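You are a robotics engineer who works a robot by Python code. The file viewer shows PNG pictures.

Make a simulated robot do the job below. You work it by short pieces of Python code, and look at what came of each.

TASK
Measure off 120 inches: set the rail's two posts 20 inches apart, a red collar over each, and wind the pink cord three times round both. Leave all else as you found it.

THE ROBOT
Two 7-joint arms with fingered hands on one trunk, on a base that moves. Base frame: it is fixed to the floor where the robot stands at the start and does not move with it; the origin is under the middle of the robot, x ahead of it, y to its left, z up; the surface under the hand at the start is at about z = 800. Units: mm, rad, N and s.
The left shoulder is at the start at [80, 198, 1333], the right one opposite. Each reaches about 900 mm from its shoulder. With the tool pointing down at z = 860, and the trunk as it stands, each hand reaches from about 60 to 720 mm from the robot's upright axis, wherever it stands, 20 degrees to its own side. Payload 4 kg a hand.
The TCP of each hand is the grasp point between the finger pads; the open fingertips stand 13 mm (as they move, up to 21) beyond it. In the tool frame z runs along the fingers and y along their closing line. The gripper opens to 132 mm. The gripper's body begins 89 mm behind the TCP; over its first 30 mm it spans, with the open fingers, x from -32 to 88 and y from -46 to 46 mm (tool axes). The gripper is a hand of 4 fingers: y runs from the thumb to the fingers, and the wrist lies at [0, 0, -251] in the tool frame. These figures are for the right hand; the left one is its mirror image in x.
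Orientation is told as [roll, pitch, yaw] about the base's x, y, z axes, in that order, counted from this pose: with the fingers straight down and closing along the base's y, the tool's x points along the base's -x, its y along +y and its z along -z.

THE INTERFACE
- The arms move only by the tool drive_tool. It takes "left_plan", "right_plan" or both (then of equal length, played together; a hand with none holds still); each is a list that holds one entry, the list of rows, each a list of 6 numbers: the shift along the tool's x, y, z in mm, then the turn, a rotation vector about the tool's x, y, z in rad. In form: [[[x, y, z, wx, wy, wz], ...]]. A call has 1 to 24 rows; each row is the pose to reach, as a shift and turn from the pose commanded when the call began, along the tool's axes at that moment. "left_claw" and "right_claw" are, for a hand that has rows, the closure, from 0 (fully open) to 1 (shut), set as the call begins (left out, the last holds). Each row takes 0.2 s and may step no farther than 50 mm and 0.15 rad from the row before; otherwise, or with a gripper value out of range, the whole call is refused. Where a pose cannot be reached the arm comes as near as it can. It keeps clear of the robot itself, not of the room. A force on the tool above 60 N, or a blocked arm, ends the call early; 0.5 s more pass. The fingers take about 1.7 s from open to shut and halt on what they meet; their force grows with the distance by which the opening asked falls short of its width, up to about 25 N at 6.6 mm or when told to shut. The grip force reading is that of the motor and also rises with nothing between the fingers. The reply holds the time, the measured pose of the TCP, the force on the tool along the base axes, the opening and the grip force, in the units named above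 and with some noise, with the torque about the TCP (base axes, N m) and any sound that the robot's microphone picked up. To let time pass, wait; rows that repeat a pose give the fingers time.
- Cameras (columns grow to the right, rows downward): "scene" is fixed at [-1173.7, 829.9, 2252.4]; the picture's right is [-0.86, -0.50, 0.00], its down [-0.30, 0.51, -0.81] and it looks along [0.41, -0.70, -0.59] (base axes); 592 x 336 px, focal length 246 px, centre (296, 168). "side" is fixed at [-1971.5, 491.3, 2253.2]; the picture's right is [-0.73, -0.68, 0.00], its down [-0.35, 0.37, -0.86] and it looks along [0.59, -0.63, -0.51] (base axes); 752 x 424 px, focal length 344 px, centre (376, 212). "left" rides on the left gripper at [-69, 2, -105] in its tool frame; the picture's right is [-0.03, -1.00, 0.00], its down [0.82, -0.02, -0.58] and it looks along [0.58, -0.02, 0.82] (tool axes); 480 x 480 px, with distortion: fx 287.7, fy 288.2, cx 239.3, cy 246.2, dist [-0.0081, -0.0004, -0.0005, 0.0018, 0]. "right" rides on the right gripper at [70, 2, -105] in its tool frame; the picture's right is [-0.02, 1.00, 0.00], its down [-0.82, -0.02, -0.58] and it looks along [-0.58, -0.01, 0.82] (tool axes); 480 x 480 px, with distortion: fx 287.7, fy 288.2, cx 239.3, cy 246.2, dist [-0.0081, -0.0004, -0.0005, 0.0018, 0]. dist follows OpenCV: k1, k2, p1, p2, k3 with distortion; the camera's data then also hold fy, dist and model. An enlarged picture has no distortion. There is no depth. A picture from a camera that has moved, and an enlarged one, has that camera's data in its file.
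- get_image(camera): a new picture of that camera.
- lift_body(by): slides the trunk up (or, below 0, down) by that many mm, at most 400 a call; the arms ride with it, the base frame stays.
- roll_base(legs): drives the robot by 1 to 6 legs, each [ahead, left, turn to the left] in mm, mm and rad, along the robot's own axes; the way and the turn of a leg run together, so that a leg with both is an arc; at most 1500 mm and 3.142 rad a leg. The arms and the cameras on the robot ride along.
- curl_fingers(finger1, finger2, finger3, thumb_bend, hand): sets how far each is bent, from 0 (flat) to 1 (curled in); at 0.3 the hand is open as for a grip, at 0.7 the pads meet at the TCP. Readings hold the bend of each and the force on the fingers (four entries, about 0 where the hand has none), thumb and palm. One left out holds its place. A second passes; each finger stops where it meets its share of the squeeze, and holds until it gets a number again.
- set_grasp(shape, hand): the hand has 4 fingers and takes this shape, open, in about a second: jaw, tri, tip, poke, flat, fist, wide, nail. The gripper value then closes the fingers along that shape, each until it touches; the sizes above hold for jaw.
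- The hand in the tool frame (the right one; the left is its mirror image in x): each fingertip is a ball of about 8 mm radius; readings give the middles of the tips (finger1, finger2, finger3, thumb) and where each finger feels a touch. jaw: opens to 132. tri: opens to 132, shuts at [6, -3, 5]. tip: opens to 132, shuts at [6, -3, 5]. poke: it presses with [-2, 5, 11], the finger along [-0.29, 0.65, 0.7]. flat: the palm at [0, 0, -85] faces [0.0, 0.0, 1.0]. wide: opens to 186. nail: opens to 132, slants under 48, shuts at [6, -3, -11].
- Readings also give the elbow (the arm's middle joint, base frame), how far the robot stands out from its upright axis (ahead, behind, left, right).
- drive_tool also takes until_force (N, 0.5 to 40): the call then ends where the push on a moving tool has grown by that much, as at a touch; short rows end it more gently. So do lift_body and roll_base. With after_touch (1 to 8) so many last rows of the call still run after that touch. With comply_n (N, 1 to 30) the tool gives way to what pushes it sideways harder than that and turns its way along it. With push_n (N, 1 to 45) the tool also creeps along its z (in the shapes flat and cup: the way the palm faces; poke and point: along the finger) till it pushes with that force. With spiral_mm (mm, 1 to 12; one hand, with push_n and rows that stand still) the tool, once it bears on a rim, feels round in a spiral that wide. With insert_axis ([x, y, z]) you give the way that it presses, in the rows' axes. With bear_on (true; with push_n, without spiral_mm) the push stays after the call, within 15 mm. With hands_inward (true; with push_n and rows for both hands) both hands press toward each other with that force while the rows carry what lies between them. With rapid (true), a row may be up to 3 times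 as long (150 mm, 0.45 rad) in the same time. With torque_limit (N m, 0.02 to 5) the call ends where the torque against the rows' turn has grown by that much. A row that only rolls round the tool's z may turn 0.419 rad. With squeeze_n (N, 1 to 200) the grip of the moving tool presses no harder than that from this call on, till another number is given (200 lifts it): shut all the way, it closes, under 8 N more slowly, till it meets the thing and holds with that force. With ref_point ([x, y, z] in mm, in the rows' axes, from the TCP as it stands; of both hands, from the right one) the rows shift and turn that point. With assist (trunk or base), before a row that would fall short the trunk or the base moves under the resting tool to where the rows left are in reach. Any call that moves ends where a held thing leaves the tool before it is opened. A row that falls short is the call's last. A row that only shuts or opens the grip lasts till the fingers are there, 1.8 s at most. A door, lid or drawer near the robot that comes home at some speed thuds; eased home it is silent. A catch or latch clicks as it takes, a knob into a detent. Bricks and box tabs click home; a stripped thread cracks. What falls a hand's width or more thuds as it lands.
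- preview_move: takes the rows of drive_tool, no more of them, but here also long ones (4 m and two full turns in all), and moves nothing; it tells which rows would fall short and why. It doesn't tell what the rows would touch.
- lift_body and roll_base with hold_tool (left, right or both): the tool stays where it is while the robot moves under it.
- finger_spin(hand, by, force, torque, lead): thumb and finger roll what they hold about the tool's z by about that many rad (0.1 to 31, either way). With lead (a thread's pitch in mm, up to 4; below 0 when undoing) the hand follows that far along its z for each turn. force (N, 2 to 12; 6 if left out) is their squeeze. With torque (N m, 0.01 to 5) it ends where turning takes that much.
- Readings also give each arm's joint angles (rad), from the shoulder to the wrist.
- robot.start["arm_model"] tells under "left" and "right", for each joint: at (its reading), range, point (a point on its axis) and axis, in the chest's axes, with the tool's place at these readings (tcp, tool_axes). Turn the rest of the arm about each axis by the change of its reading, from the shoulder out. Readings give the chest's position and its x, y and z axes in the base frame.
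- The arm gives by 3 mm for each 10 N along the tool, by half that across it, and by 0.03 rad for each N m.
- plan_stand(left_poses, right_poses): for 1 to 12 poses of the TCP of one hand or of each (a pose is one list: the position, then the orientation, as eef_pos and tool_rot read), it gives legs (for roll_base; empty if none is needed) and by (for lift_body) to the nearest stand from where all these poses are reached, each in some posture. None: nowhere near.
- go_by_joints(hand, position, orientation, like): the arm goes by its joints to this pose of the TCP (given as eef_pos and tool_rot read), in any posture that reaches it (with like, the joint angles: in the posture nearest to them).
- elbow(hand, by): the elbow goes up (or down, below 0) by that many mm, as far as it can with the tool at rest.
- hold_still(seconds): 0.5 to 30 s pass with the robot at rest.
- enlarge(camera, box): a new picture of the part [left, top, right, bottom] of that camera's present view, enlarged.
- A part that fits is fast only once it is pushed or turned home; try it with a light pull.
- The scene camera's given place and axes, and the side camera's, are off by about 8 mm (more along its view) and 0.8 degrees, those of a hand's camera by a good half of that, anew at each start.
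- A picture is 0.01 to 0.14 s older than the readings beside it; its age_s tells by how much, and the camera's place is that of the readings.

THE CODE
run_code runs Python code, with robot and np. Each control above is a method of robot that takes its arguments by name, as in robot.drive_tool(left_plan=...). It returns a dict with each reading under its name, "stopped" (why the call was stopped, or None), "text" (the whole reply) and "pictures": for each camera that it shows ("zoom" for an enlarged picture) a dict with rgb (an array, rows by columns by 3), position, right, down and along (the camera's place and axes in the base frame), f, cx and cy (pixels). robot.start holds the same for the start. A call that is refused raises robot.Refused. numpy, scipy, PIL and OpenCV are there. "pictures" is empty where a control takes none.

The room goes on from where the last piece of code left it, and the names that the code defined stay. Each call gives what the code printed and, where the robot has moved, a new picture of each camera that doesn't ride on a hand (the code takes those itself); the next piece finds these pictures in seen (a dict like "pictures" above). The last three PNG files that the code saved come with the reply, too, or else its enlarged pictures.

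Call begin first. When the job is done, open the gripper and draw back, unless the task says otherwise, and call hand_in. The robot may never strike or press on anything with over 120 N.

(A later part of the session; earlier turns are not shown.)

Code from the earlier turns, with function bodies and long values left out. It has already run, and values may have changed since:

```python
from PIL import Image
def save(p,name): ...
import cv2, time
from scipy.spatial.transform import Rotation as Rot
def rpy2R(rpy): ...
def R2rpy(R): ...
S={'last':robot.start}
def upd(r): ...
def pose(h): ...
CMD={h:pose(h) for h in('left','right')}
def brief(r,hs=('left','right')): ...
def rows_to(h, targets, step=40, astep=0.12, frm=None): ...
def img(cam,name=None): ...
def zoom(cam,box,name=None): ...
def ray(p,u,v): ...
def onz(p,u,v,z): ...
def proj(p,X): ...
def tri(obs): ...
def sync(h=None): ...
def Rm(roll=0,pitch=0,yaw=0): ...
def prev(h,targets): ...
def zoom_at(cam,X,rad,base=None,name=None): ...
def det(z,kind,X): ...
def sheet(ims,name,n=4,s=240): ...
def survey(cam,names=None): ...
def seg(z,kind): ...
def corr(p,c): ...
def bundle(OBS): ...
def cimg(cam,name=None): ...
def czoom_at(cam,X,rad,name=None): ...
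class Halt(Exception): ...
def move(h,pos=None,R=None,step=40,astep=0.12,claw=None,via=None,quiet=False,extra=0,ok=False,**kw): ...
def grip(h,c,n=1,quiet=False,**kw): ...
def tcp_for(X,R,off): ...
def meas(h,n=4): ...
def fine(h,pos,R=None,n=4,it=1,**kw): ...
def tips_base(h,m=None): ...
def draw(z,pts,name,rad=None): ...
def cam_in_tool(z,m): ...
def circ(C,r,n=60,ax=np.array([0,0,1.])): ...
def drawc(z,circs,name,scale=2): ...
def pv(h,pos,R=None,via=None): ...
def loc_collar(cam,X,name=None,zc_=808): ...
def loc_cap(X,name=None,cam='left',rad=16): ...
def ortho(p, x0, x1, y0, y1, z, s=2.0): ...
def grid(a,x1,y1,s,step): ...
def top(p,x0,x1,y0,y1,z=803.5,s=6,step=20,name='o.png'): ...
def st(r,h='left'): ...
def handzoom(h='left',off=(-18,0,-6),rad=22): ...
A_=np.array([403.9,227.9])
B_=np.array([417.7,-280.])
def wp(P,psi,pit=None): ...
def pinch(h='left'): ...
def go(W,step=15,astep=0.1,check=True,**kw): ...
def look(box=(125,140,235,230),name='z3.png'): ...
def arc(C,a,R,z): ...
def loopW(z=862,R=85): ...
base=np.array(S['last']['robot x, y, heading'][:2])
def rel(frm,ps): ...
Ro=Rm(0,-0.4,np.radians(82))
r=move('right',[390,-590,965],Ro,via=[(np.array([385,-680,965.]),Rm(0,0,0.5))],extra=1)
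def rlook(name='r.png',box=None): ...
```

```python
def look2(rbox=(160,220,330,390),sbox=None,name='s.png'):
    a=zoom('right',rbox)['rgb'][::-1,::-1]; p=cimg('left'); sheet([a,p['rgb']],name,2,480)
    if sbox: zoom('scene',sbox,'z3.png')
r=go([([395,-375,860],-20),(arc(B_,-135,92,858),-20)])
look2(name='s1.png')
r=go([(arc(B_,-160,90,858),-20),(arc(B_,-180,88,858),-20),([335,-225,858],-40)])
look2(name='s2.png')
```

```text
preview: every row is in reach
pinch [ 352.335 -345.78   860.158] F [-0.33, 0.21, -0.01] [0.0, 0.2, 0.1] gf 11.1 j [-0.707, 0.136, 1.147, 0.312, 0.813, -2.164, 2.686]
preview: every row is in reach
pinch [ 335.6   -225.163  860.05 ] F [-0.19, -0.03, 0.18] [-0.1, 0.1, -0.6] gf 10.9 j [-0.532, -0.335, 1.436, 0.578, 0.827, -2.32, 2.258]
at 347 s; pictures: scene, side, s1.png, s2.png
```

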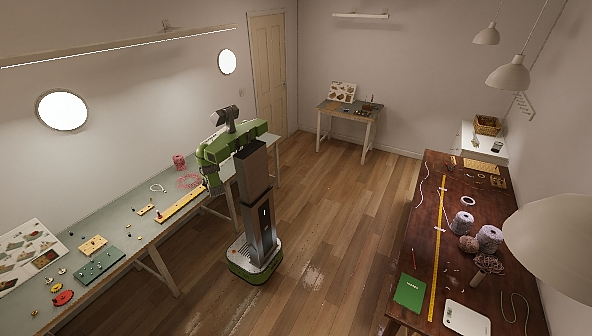

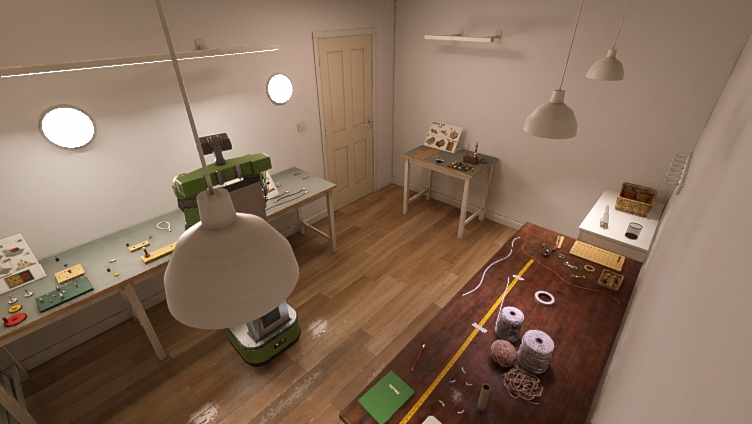

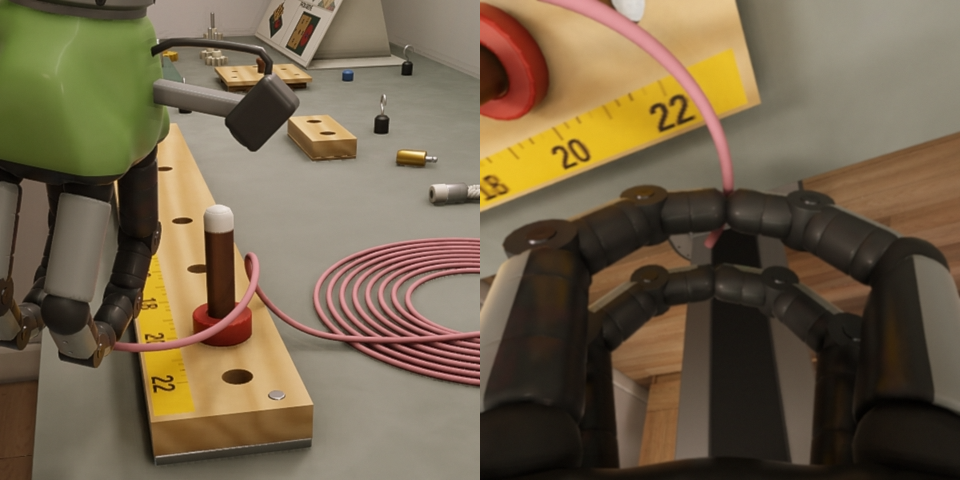

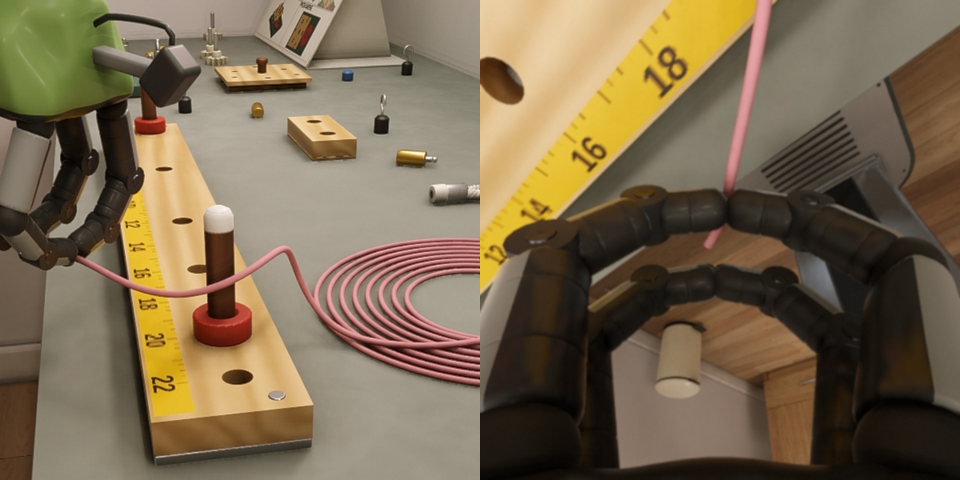

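```python
def rview(box=(120,215,330,370)):
    return zoom('right',box)['rgb'][::-1,::-1].copy()
ims=[]
for P,psi in [([345,-150,858],-60),([350,-75,858],-70),([352,0,858],-78)]:
    r=go([(P,psi)]); ims.append(rview())
sheet(ims,'s.png',3,420)
z=zoom('scene',(140,150,230,230),'z3.png')
```

```text
preview: every row is in reach
pinch [ 342.627 -149.576  859.672] F [0.5, 0.37, -0.23] [0.6, 0.3, 0.5] gf 11.0 j [-0.374, -0.452, 1.415, 0.763, 0.773, -2.347, 1.751]
preview: every row is in reach
pinch [349.664 -73.92  858.862] F [0.07, 0.39, -0.25] [0.4, 0.3, -0.1] gf 11.3 j [-0.187, -0.52, 1.377, 0.904, 0.723, -2.33, 1.367]
preview: every row is in reach
pinch [350.542  -0.4   858.198] F [0.09, 0.02, -0.27] [0.6, -1.2, -0.3] gf 11.5 j [0.005, -0.524, 1.312, 1.018, 0.689, -2.318, 1.018]
at 353 s; pictures: scene, side, s.png, z3.png
```

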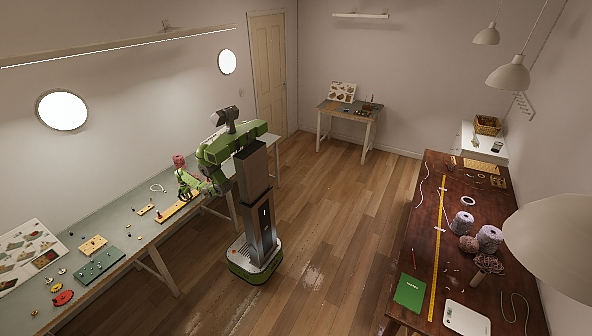

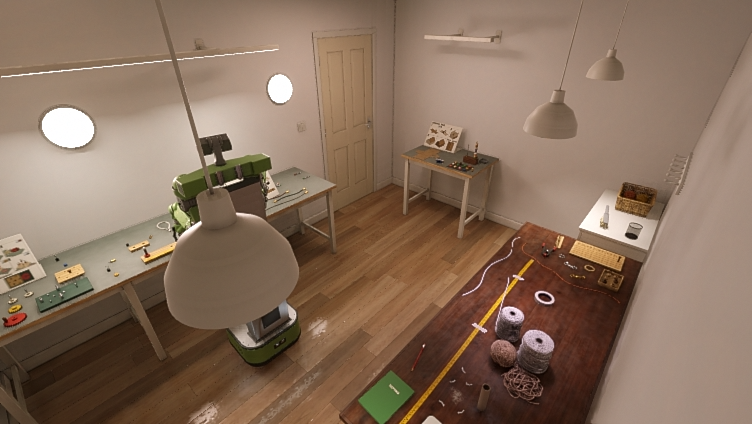

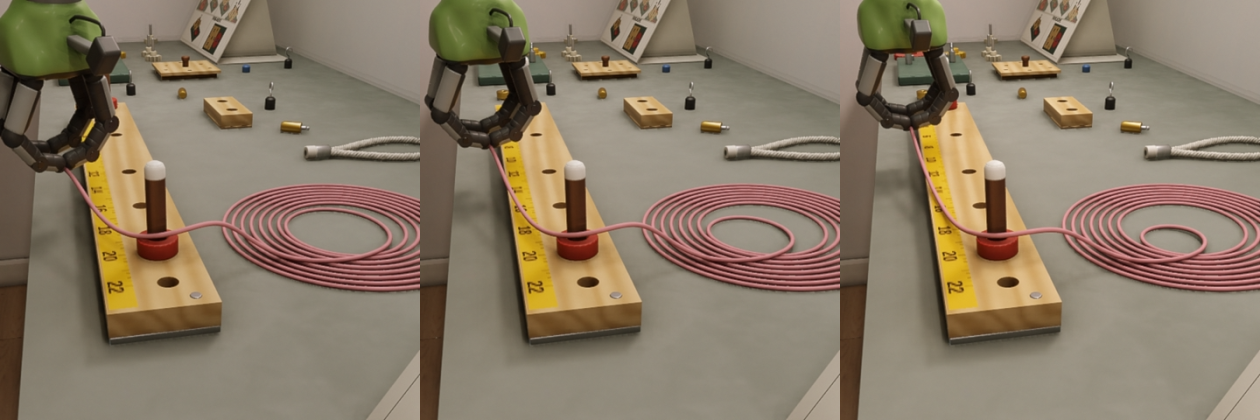

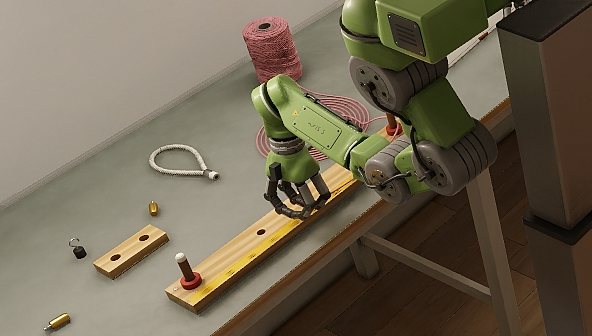

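```python
ims=[]
for P,psi in [([370,60,858],-82),([365,115,858],-85),([335,170,858],-85),(arc(A_,180,82,858),-85)]:
    r=go([(P,psi)]); ims.append(rview())
sheet(ims,'s.png',2,480)
z=zoom('scene',(130,150,230,230),'z3.png')
```

```text
preview: every row is in reach
pinch [370.521  60.546 858.331] F [-0.19, 0.38, -0.1] [0.4, 0.2, 0.7] gf 11.4 j [0.161, -0.4, 1.232, 0.983, 0.658, -2.274, 0.77]
preview: every row is in reach
pinch [363.892 114.546 859.127] F [0.32, 0.75, 0.1] [1.0, -0.7, -0.1] gf 11.4 j [0.297, -0.361, 1.185, 1.004, 0.634, -2.236, 0.553]
preview: every row is in reach
pinch [333.832 169.559 858.8  ] F [0.04, -0.04, -0.19] [0.3, -0.1, -0.4] gf 10.8 j [0.461, -0.386, 1.175, 1.051, 0.637, -2.215, 0.379]
preview: every row is in reach
pinch [320.732 227.659 858.2  ] F [-0.23, 0.45, -0.3] [0.9, 0.3, 0.3] gf 11.1 j [0.606, -0.295, 1.124, 1.009, 0.627, -2.178, 0.218]
at 359 s; pictures: scene, side, s.png, z3.png
```

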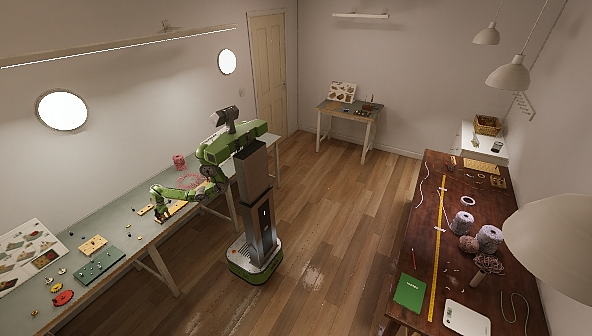

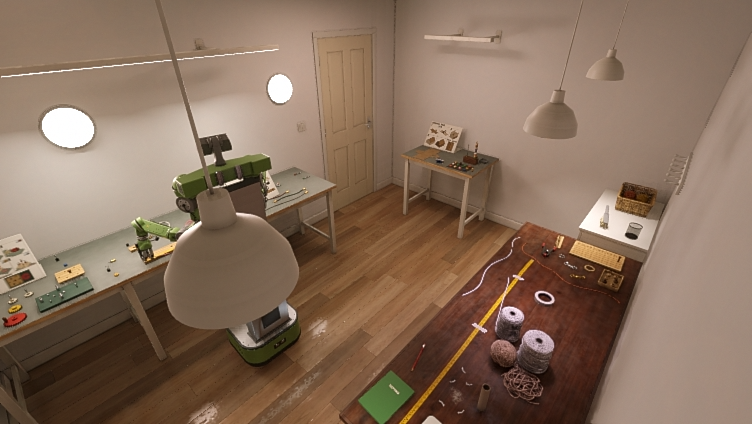

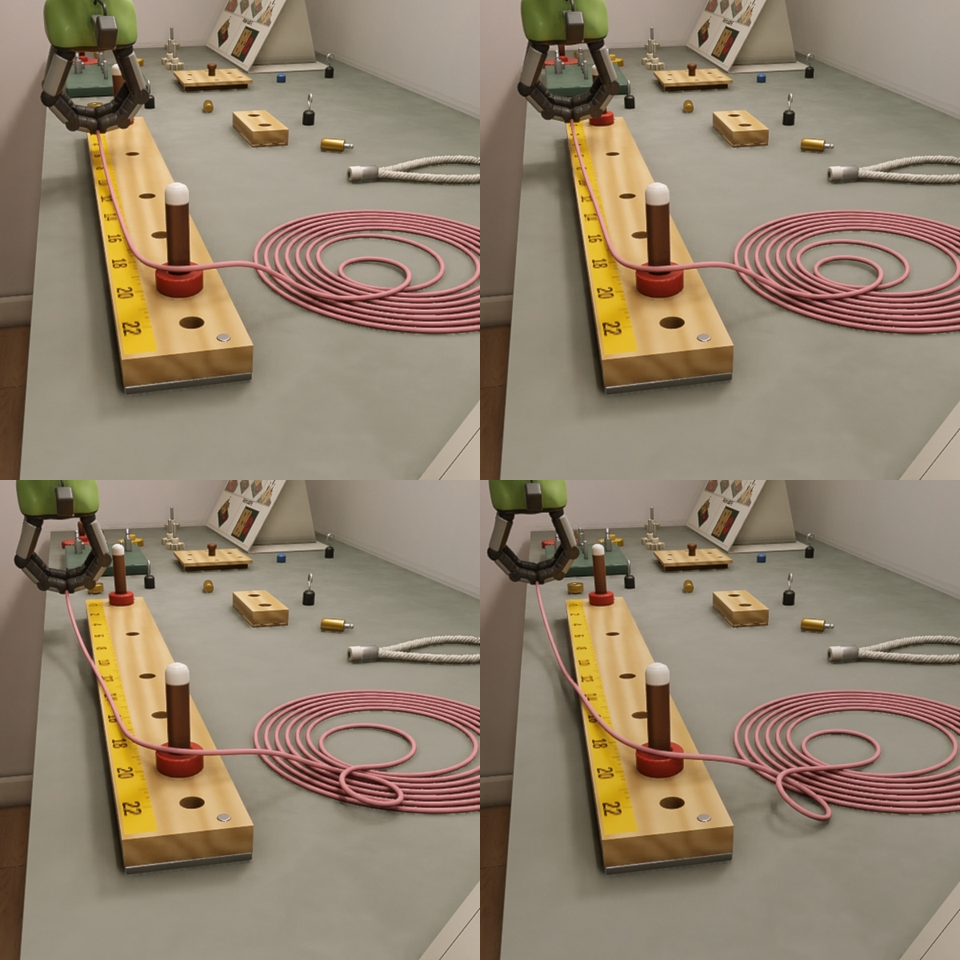

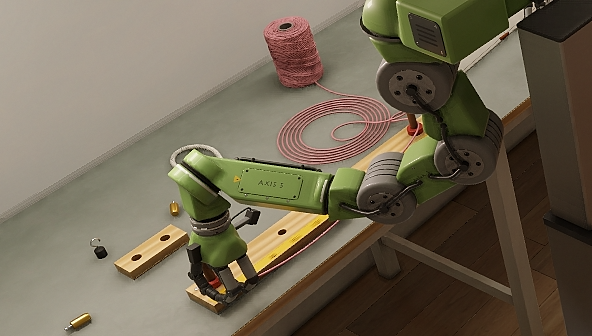

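```python
ims=[]
for P,psi in [(arc(A_,150,85,858),-85),(arc(A_,120,85,858),-85),(arc(A_,90,85,858),-90),(arc(A_,55,85,858),-110)]:
    r=go([(P,psi)]); ims.append(rview())
sheet(ims,'s.png',2,480)
z=zoom('scene',(130,150,230,230),'z3.png')
```

```text
preview: every row is in reach
pinch [330.132 269.559 857.9  ] F [0.15, 0.37, 0.15] [0.9, -0.1, -0.1] gf 10.8 j [0.675, -0.136, 1.044, 0.922, 0.62, -2.154, 0.136]
preview: every row is in reach
pinch [360.114 300.963 858.316] F [0.09, 0.0, 0.04] [0.5, -0.1, 0.2] gf 11.9 j [0.684, 0.077, 0.927, 0.78, 0.579, -2.086, 0.093]
preview: every row is in reach
pinch [403.596 312.834 859.568] F [-0.02, 0.3, -0.16] [-0.5, 0.4, -0.3] gf 11.5 j [0.651, 0.286, 0.785, 0.658, 0.534, -1.997, -0.002]
preview: every row is in reach
pinch [451.486 297.723 857.955] F [0.49, 0.05, 0.02] [-0.4, -0.3, -0.6] gf 11.3 j [0.585, 0.429, 0.654, 0.609, 0.52, -1.895, -0.326]
at 364 s; pictures: scene, side, s.png, z3.png
```

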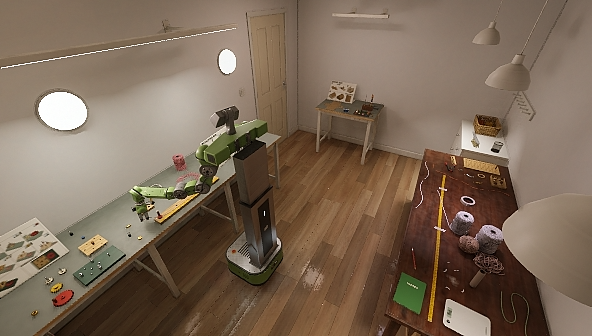

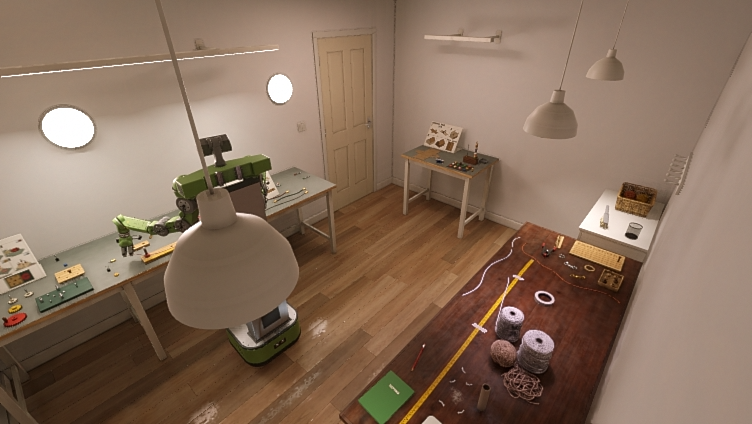

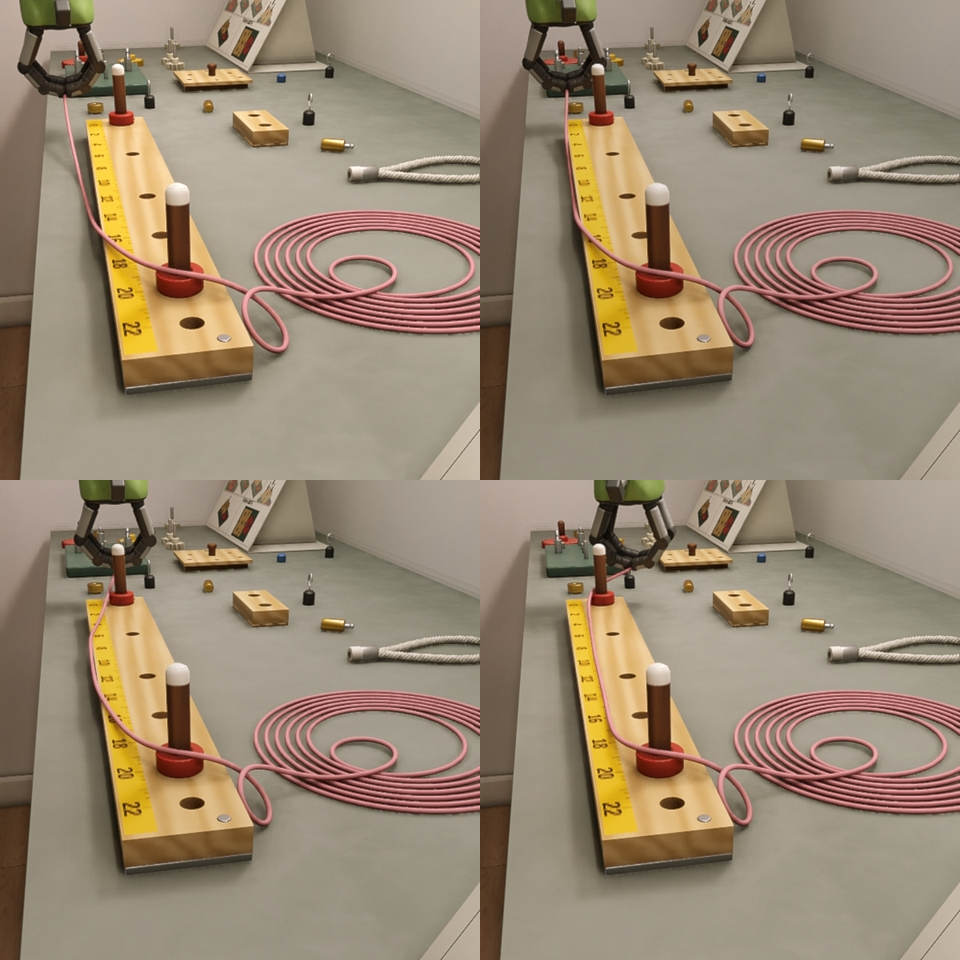

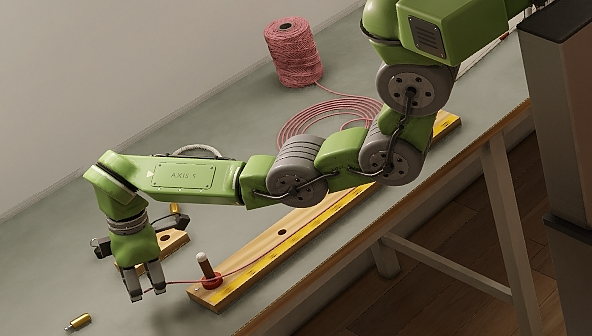

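```python
ims=[]
for W in [[(arc(A_,25,85,858),-140),(arc(A_,0,85,858),-165)],[([480,150,860],-205)],[([465,75,862],-230)],[([460,0,865],-240)]]:
    r=go(W); ims.append(rview())
sheet(ims,'s.png',2,480)
z=zoom('scene',(130,150,230,230),'z3.png')
```

```text
preview: every row is in reach
pinch [489.229 228.557 859.154] F [0.02, -0.51, -0.03] [-0.5, 0.3, 0.7] gf 11.5 j [0.469, 0.384, 0.642, 0.709, 0.654, -1.92, -1.155]
preview: every row is in reach
pinch [479.126 148.844 859.349] F [-0.17, 0.48, 0.04] [0.2, -0.6, -0.1] gf 11.1 j [0.368, 0.201, 0.749, 0.86, 0.833, -2.087, -1.641]
preview: every row is in reach
pinch [465.251  74.609 862.339] F [0.06, -0.33, -0.25] [0.2, -0.4, 0.0] gf 11.3 j [0.243, 0.066, 0.826, 0.976, 0.955, -2.244, -1.845]
preview: every row is in reach
pinch [460.723  -0.801 866.215] F [-0.54, -0.15, 0.03] [-0.8, 0.0, -1.2] gf 11.5 j [0.087, 0.003, 0.878, 1.004, 0.981, -2.285, -1.833]
at 372 s; pictures: scene, side, s.png, z3.png
```

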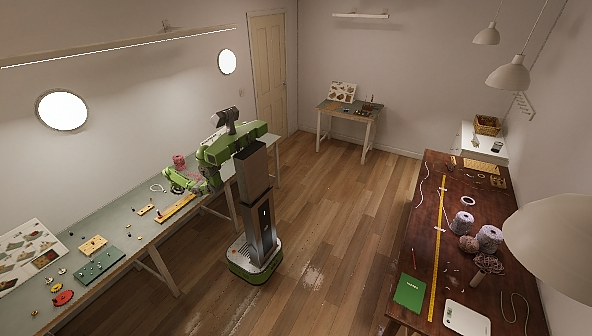

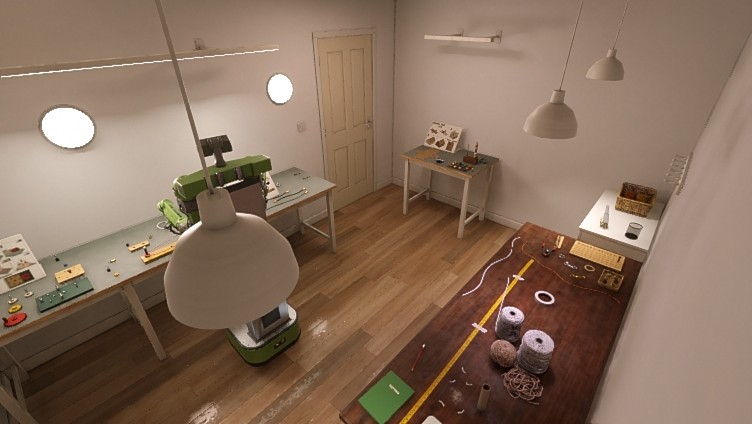

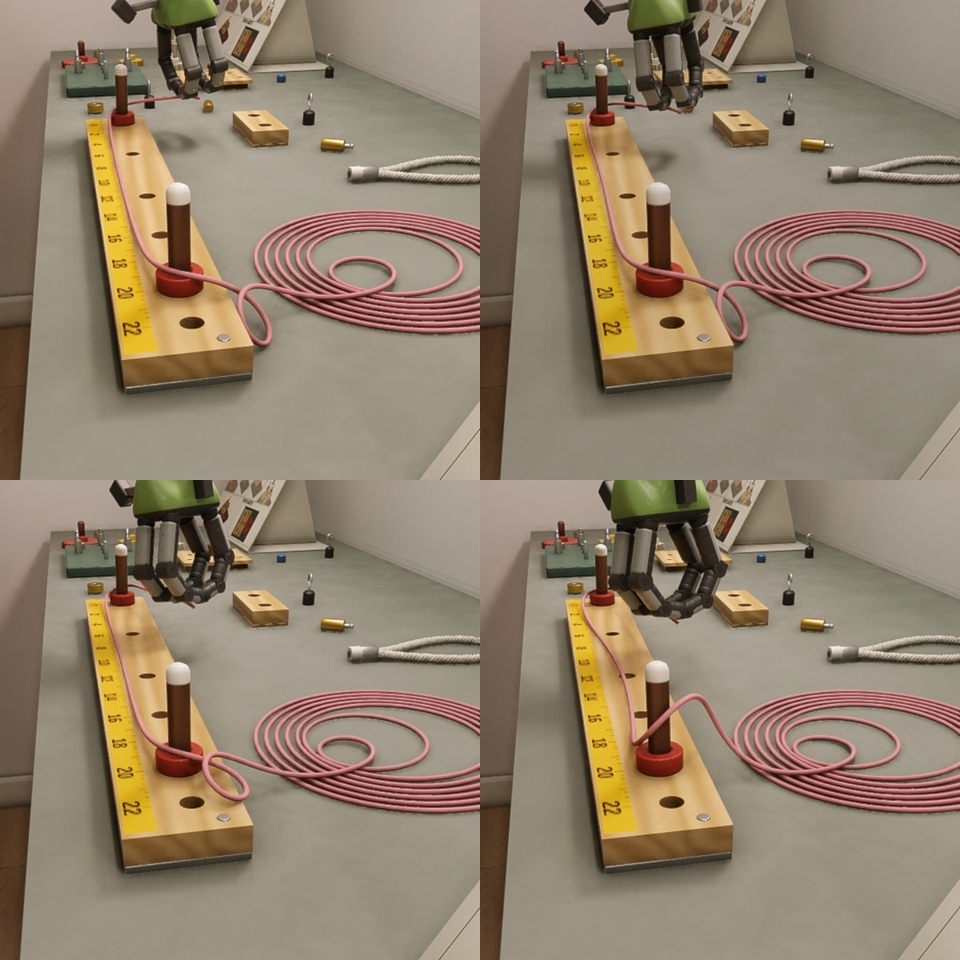

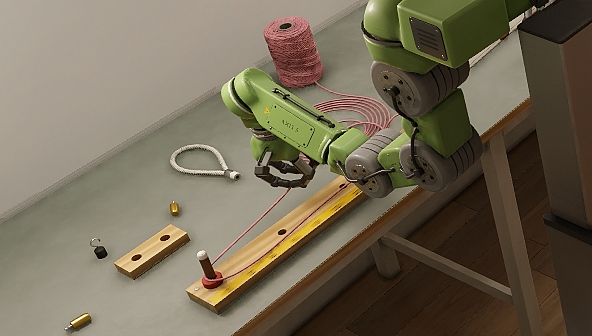

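```python
ims=[]
for W in [[([462,-35,870],-245)],[([465,-70,876],-250)],[([470,-105,882],-255)],[([478,-140,890],-258)]]:
    r=go(W); ims.append(rview())
sheet(ims,'s.png',2,480)
Image.fromarray(handzoom()).save('h.png')
```

```text
preview: every row is in reach
pinch [462.451 -36.385 870.839] F [-0.1, -0.54, -0.21] [-0.8, 0.0, 0.5] gf 11.0 j [0.012, 0.003, 0.892, 1.0, 0.99, -2.293, -1.836]
preview: every row is in reach
pinch [465.178 -71.292 876.395] F [0.35, -0.18, -0.62] [-0.1, 0.2, 0.0] gf 11.0 j [-0.063, 0.024, 0.899, 0.977, 0.998, -2.309, -1.836]
preview: every row is in reach
pinch [ 469.838 -105.837  883.42 ] F [-0.46, 0.2, -0.09] [0.3, -0.3, -0.1] gf 11.4 j [-0.134, 0.066, 0.894, 0.941, 1.005, -2.32, -1.847]
preview: every row is in reach
pinch [ 478.547 -142.203  890.223] F [0.01, 0.0, -0.08] [-0.6, 0.1, 0.3] gf 11.0 j [-0.201, 0.138, 0.869, 0.887, 0.998, -2.304, -1.841]
at 378 s; pictures: scene, side, s.png, h.png
```

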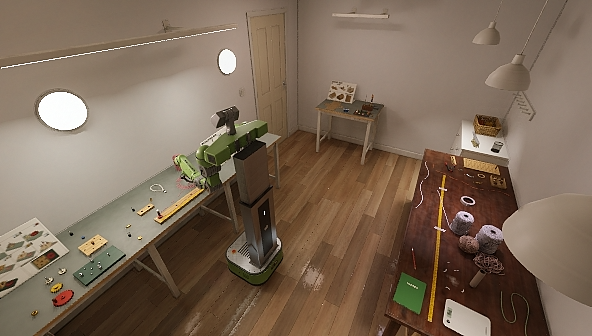

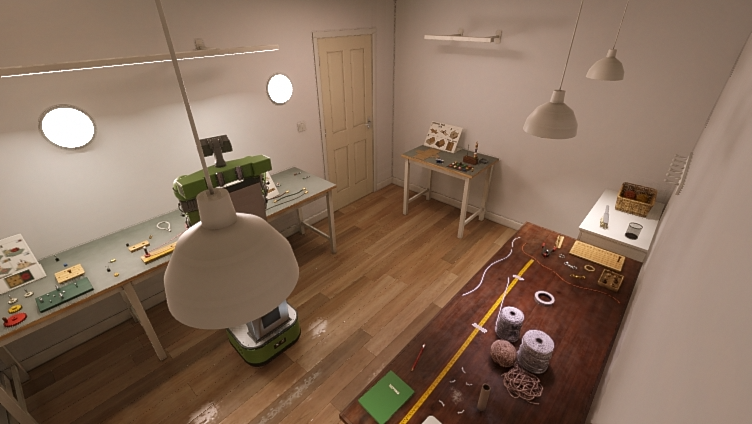

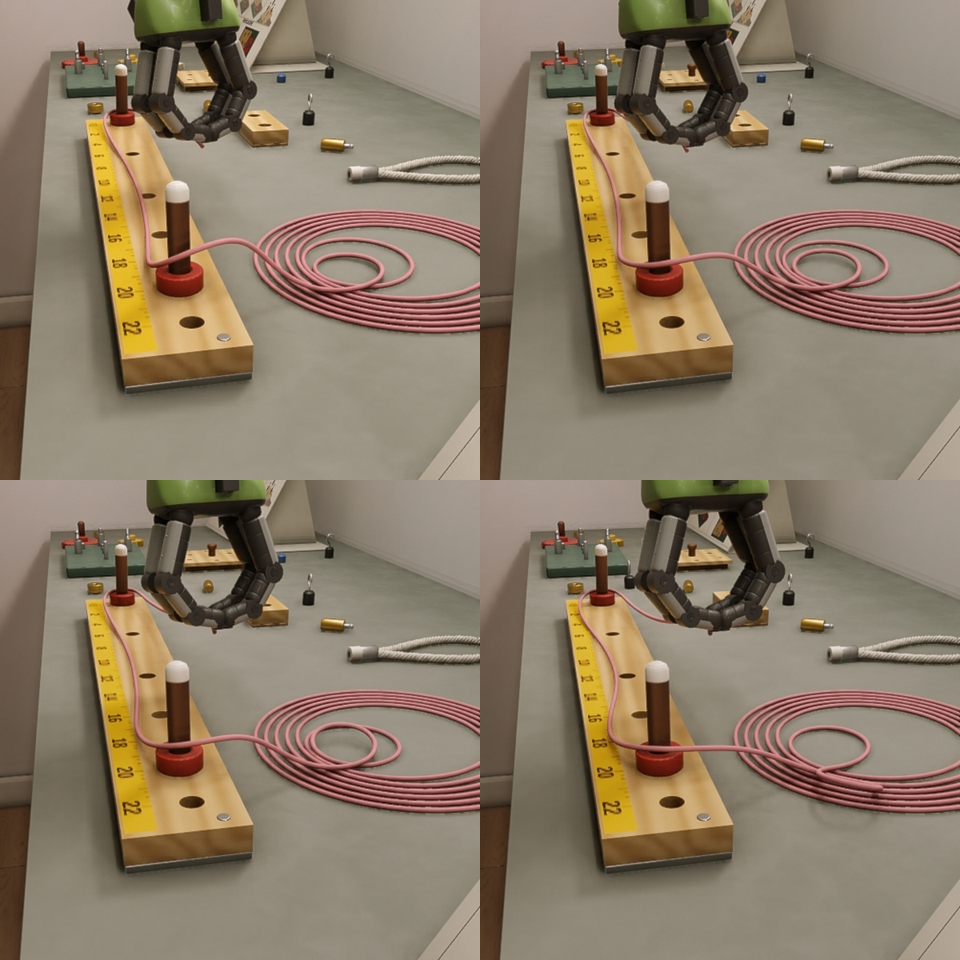

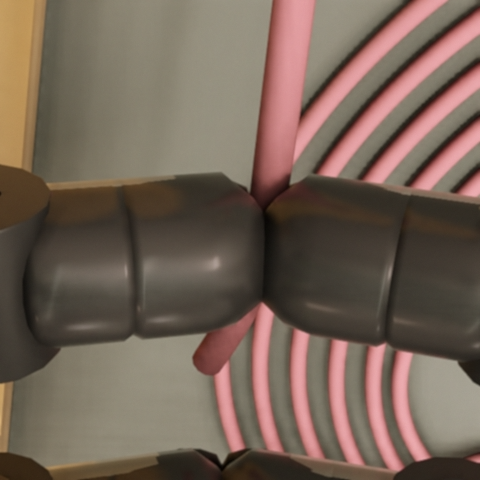

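```python
ims=[]
for W in [[([478,-135,915],-258),([478,-130,925],-190)],[([478,-130,925],-130)],[([478,-130,925],-75)],[([478,-140,920],-15)]]:
    r=go(W,astep=0.08); ims.append(rview((120,215,330,400)))
sheet(ims,'s.png',2,480)
Image.fromarray(handzoom(rad=40)).save('h.png')
z=zoom('scene',(130,150,230,230),'z3.png')
```

```text
preview: every row is in reach
pinch [ 478.761 -131.25   926.439] F [-0.06, 0.15, 0.0] [-0.1, 0.2, -0.3] gf 11.5 j [-0.23, 0.051, 1.105, 0.789, 0.784, -2.231, -0.717]
preview: every row is in reach
pinch [ 477.692 -131.432  926.406] F [-0.06, 0.27, -0.19] [0.0, 0.4, -0.4] gf 11.1 j [-0.26, 0.086, 1.23, 0.539, 0.651, -2.234, 0.323]
preview: every row is in reach
pinch [ 477.81  -132.658  925.939] F [-0.09, -0.14, -0.21] [-0.2, -0.1, -0.4] gf 11.4 j [-0.251, 0.194, 1.316, 0.248, 0.707, -2.311, 1.335]
preview: every row is in reach
pinch [ 477.853 -140.646  920.913] F [-0.08, -0.08, 0.19] [-0.1, -1.3, 0.2] gf 11.8 j [-0.23, 0.284, 1.375, 0.021, 0.852, -2.323, 2.393]
at 392 s; pictures: scene, side, s.png, h.png, z3.png
```

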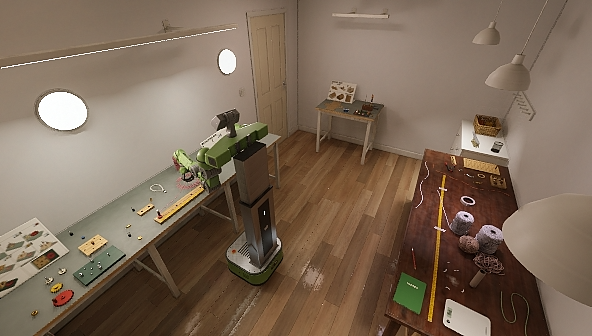

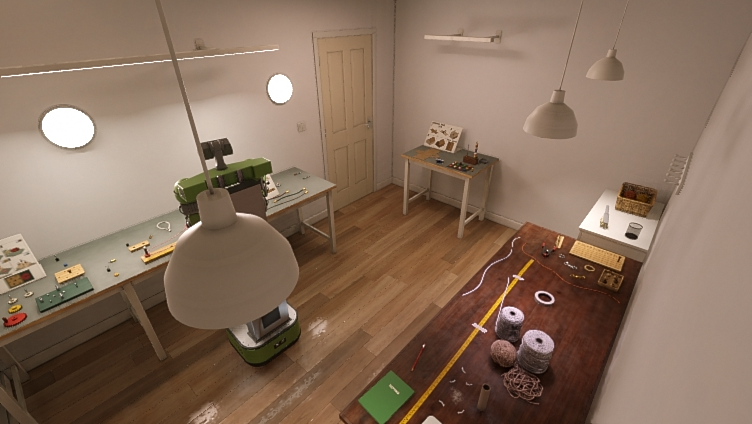

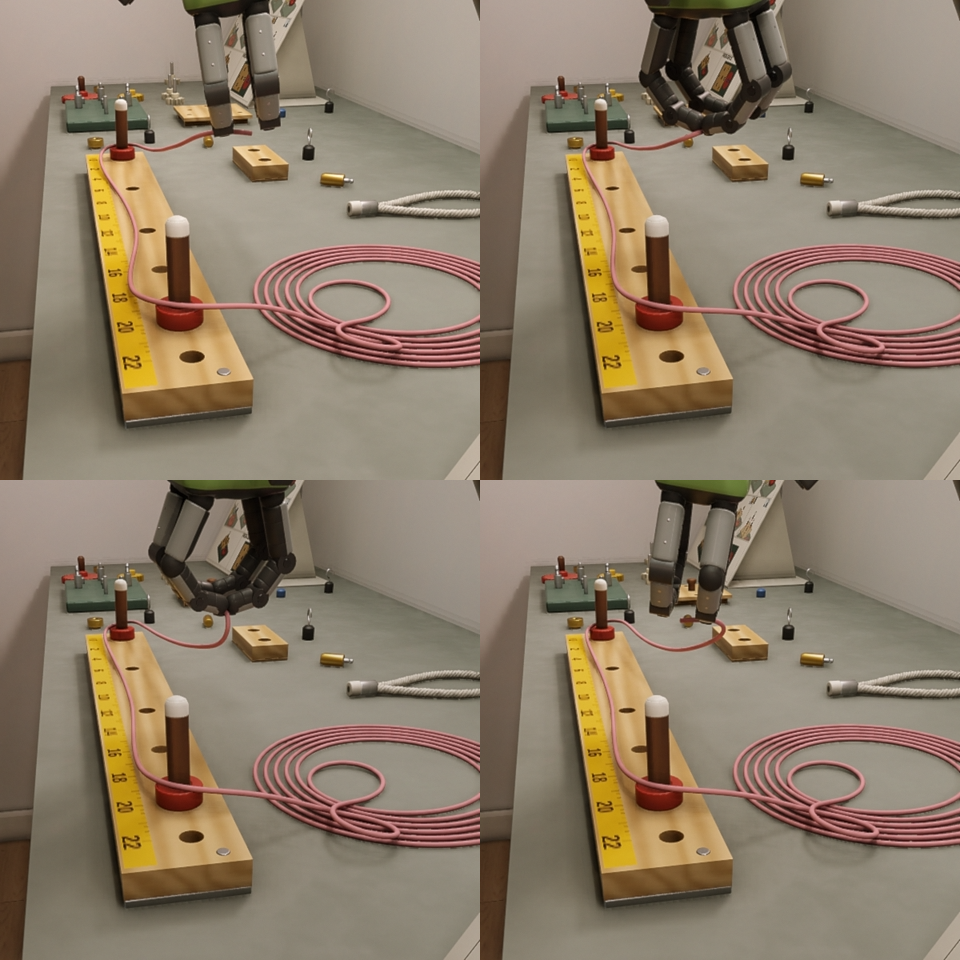

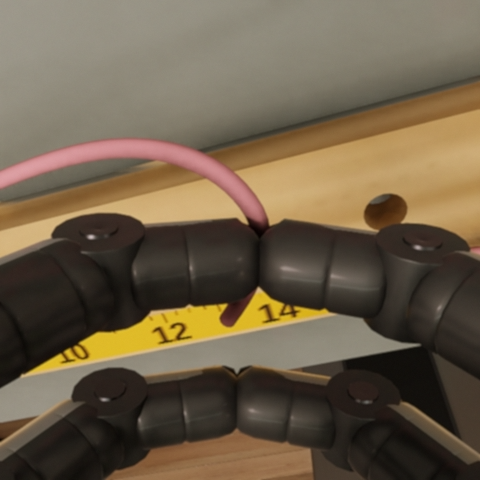

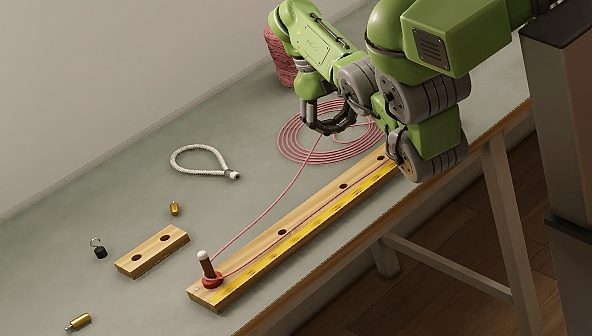

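```python
ims=[]
for W in [[([472,-215,918],-15)],[([472,-290,915],-17)],[([465,-345,900],-20),([445,-372,872],-20)],[([405,-375,864],-20)]]:
    r=go(W); ims.append(rview((130,200,330,380)))
sheet(ims,'s.png',2,480)
p=cimg('left','l.png')
```

```text
preview: every row is in reach
pinch [ 472.057 -217.548  919.476] F [-0.21, -0.25, -0.38] [-0.3, 0.5, -0.5] gf 10.7 j [-0.372, 0.387, 1.257, 0.019, 0.855, -2.295, 2.52]
preview: every row is in reach
pinch [ 471.705 -291.796  914.269] F [-0.09, -0.18, -0.16] [0.8, 0.0, -0.2] gf 11.3 j [-0.496, 0.581, 1.025, 0.019, 0.82, -2.217, 2.564]
preview: every row is in reach
pinch [ 444.249 -372.593  872.784] F [0.18, 0.15, 0.01] [-0.4, 0.6, 0.9] gf 10.7 j [-0.639, 0.749, 0.703, 0.058, 0.731, -2.039, 2.55]
preview: every row is in reach
pinch [ 404.163 -375.132  863.779] F [-0.31, 0.33, -0.16] [0.4, 0.1, -0.6] gf 11.1 j [-0.688, 0.522, 0.951, 0.073, 0.766, -2.094, 2.627]
at 399 s; pictures: scene, side, s.png, l.png
```

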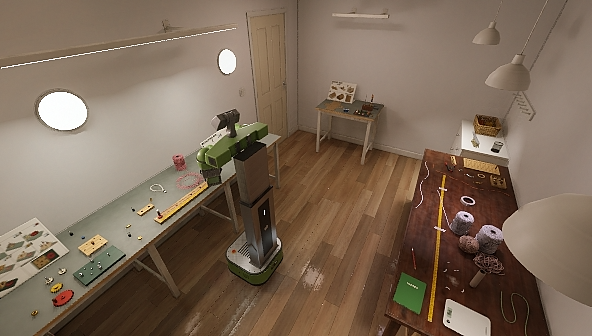

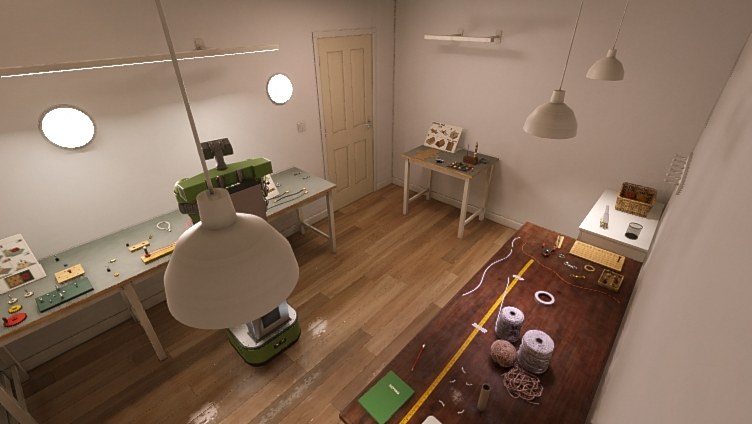

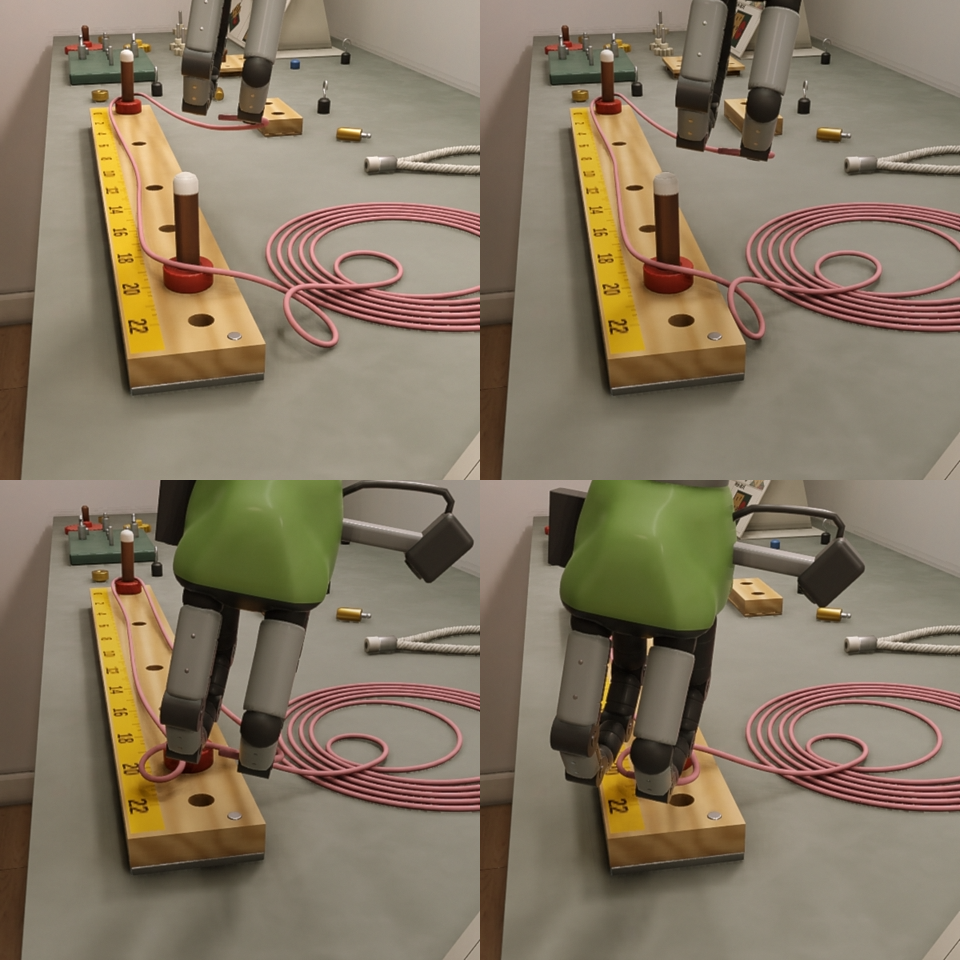

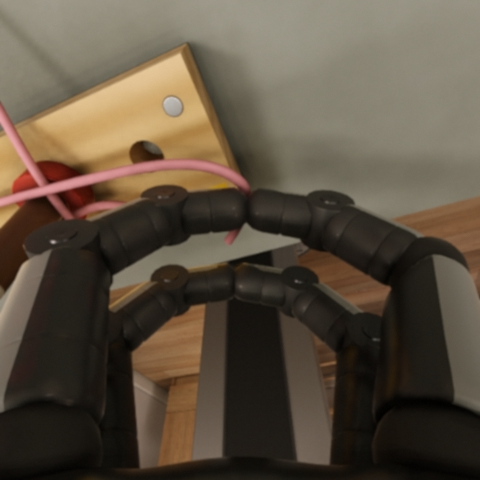

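```python
ims=[]
for W in [[(arc(B_,-135,98,864),-20)],[(arc(B_,-160,96,864),-20),(arc(B_,-180,95,864),-20)],[([330,-225,866],-40)],[([335,-165,870],-60)]]:
    r=go(W); ims.append(rview((170,220,330,360)))
sheet(ims,'s.png',2,480)
p=cimg('left','l.png')
```

```text
preview: every row is in reach
pinch [ 347.763 -351.032  865.779] F [0.02, 0.22, 0.09] [0.0, 0.3, 0.9] gf 11.1 j [-0.721, 0.143, 1.375, 0.075, 0.812, -2.162, 2.702]
preview: every row is in reach
pinch [ 323.067 -280.523  865.487] F [-0.12, 0.0, -0.17] [0.2, 0.8, -0.6] gf 11.0 j [-0.639, -0.255, 1.684, 0.199, 0.84, -2.227, 2.662]
preview: every row is in reach
pinch [ 329.066 -224.785  867.59 ] F [0.19, 0.06, -0.06] [1.1, -0.2, -0.5] gf 11.5 j [-0.539, -0.407, 1.684, 0.417, 0.841, -2.34, 2.279]
preview: every row is in reach
pinch [ 335.723 -166.147  871.358] F [0.25, -0.08, 0.17] [0.8, -0.4, 0.3] gf 11.1 j [-0.419, -0.531, 1.674, 0.606, 0.812, -2.396, 1.833]
at 407 s; pictures: scene, side, s.png, l.png
```

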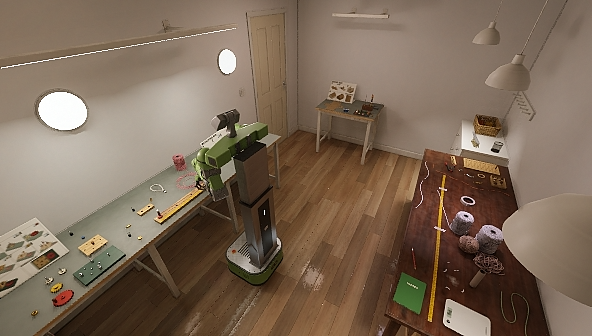

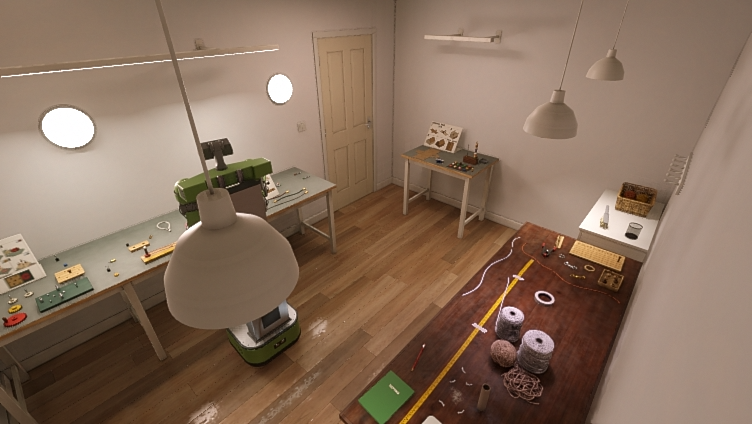

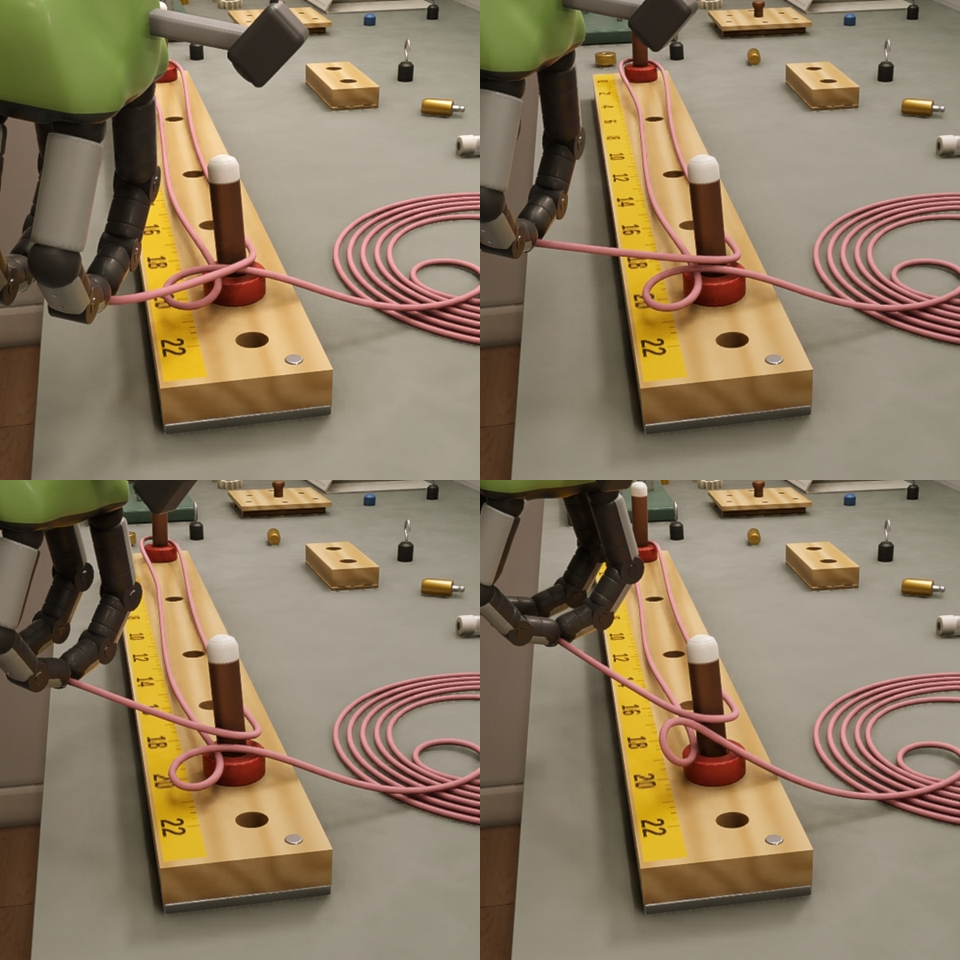

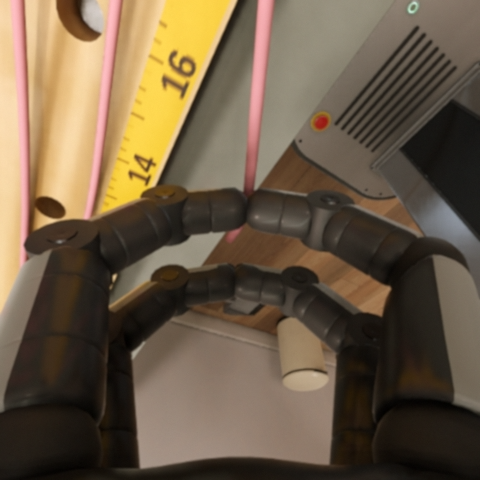

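```python
print(S['last']['left_elbow'])
r=go([([335,-160,848],-60)])
r=upd(robot.elbow(hand='left',by=-25)); print(r['left_elbow'],r['left_joint angles'],r['left_eef_pos'],CMD['left'][0])
ims=[]
for W in [[([338,-130,848],-65)],[([342,-100,848],-68)],[([345,-70,848],-72)],[([348,-40,848],-75)]]:
    r=go(W,step=10); ims.append(rview((170,220,330,360)))
sheet(ims,'s.png',2,480)
```

```text
[67.4, -55.4, 1097.1]
preview: every row is in reach
pinch [ 336.023 -162.147  849.958] F [0.27, 0.01, -0.14] [-0.1, -0.7, 0.7] gf 11.2 j [-0.407, -0.527, 1.607, 0.632, 0.764, -2.33, 1.778]
[67.3, -52.4, 1090.4] [-0.407, -0.527, 1.607, 0.632, 0.764, -2.33, 1.778] [330.0, -144.1, 847.8] [ 329.181 -141.921  845.932]
preview: every row is in reach
pinch [ 337.606 -129.702  849.431] F [0.31, -0.2, 0.08] [0.7, -0.4, 0.2] gf 11.0 j [-0.337, -0.574, 1.599, 0.703, 0.738, -2.325, 1.613]
preview: every row is in reach
pinch [ 341.329 -101.114  849.691] F [0.24, 0.17, 0.28] [0.1, -0.8, 0.5] gf 11.3 j [-0.258, -0.602, 1.587, 0.757, 0.724, -2.32, 1.468]
preview: every row is in reach
pinch [344.914 -70.402 848.517] F [0.01, -0.25, -0.13] [-0.5, -0.6, 1.1] gf 10.9 j [-0.182, -0.609, 1.559, 0.806, 0.7, -2.307, 1.307]
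preview: every row is in reach
pinch [347.279 -40.175 849.9  ] F [-0.24, -0.28, -0.1] [0.6, 0.1, 0.2] gf 11.2 j [-0.103, -0.618, 1.538, 0.85, 0.679, -2.293, 1.171]
at 415 s; pictures: scene, side, s.png
```

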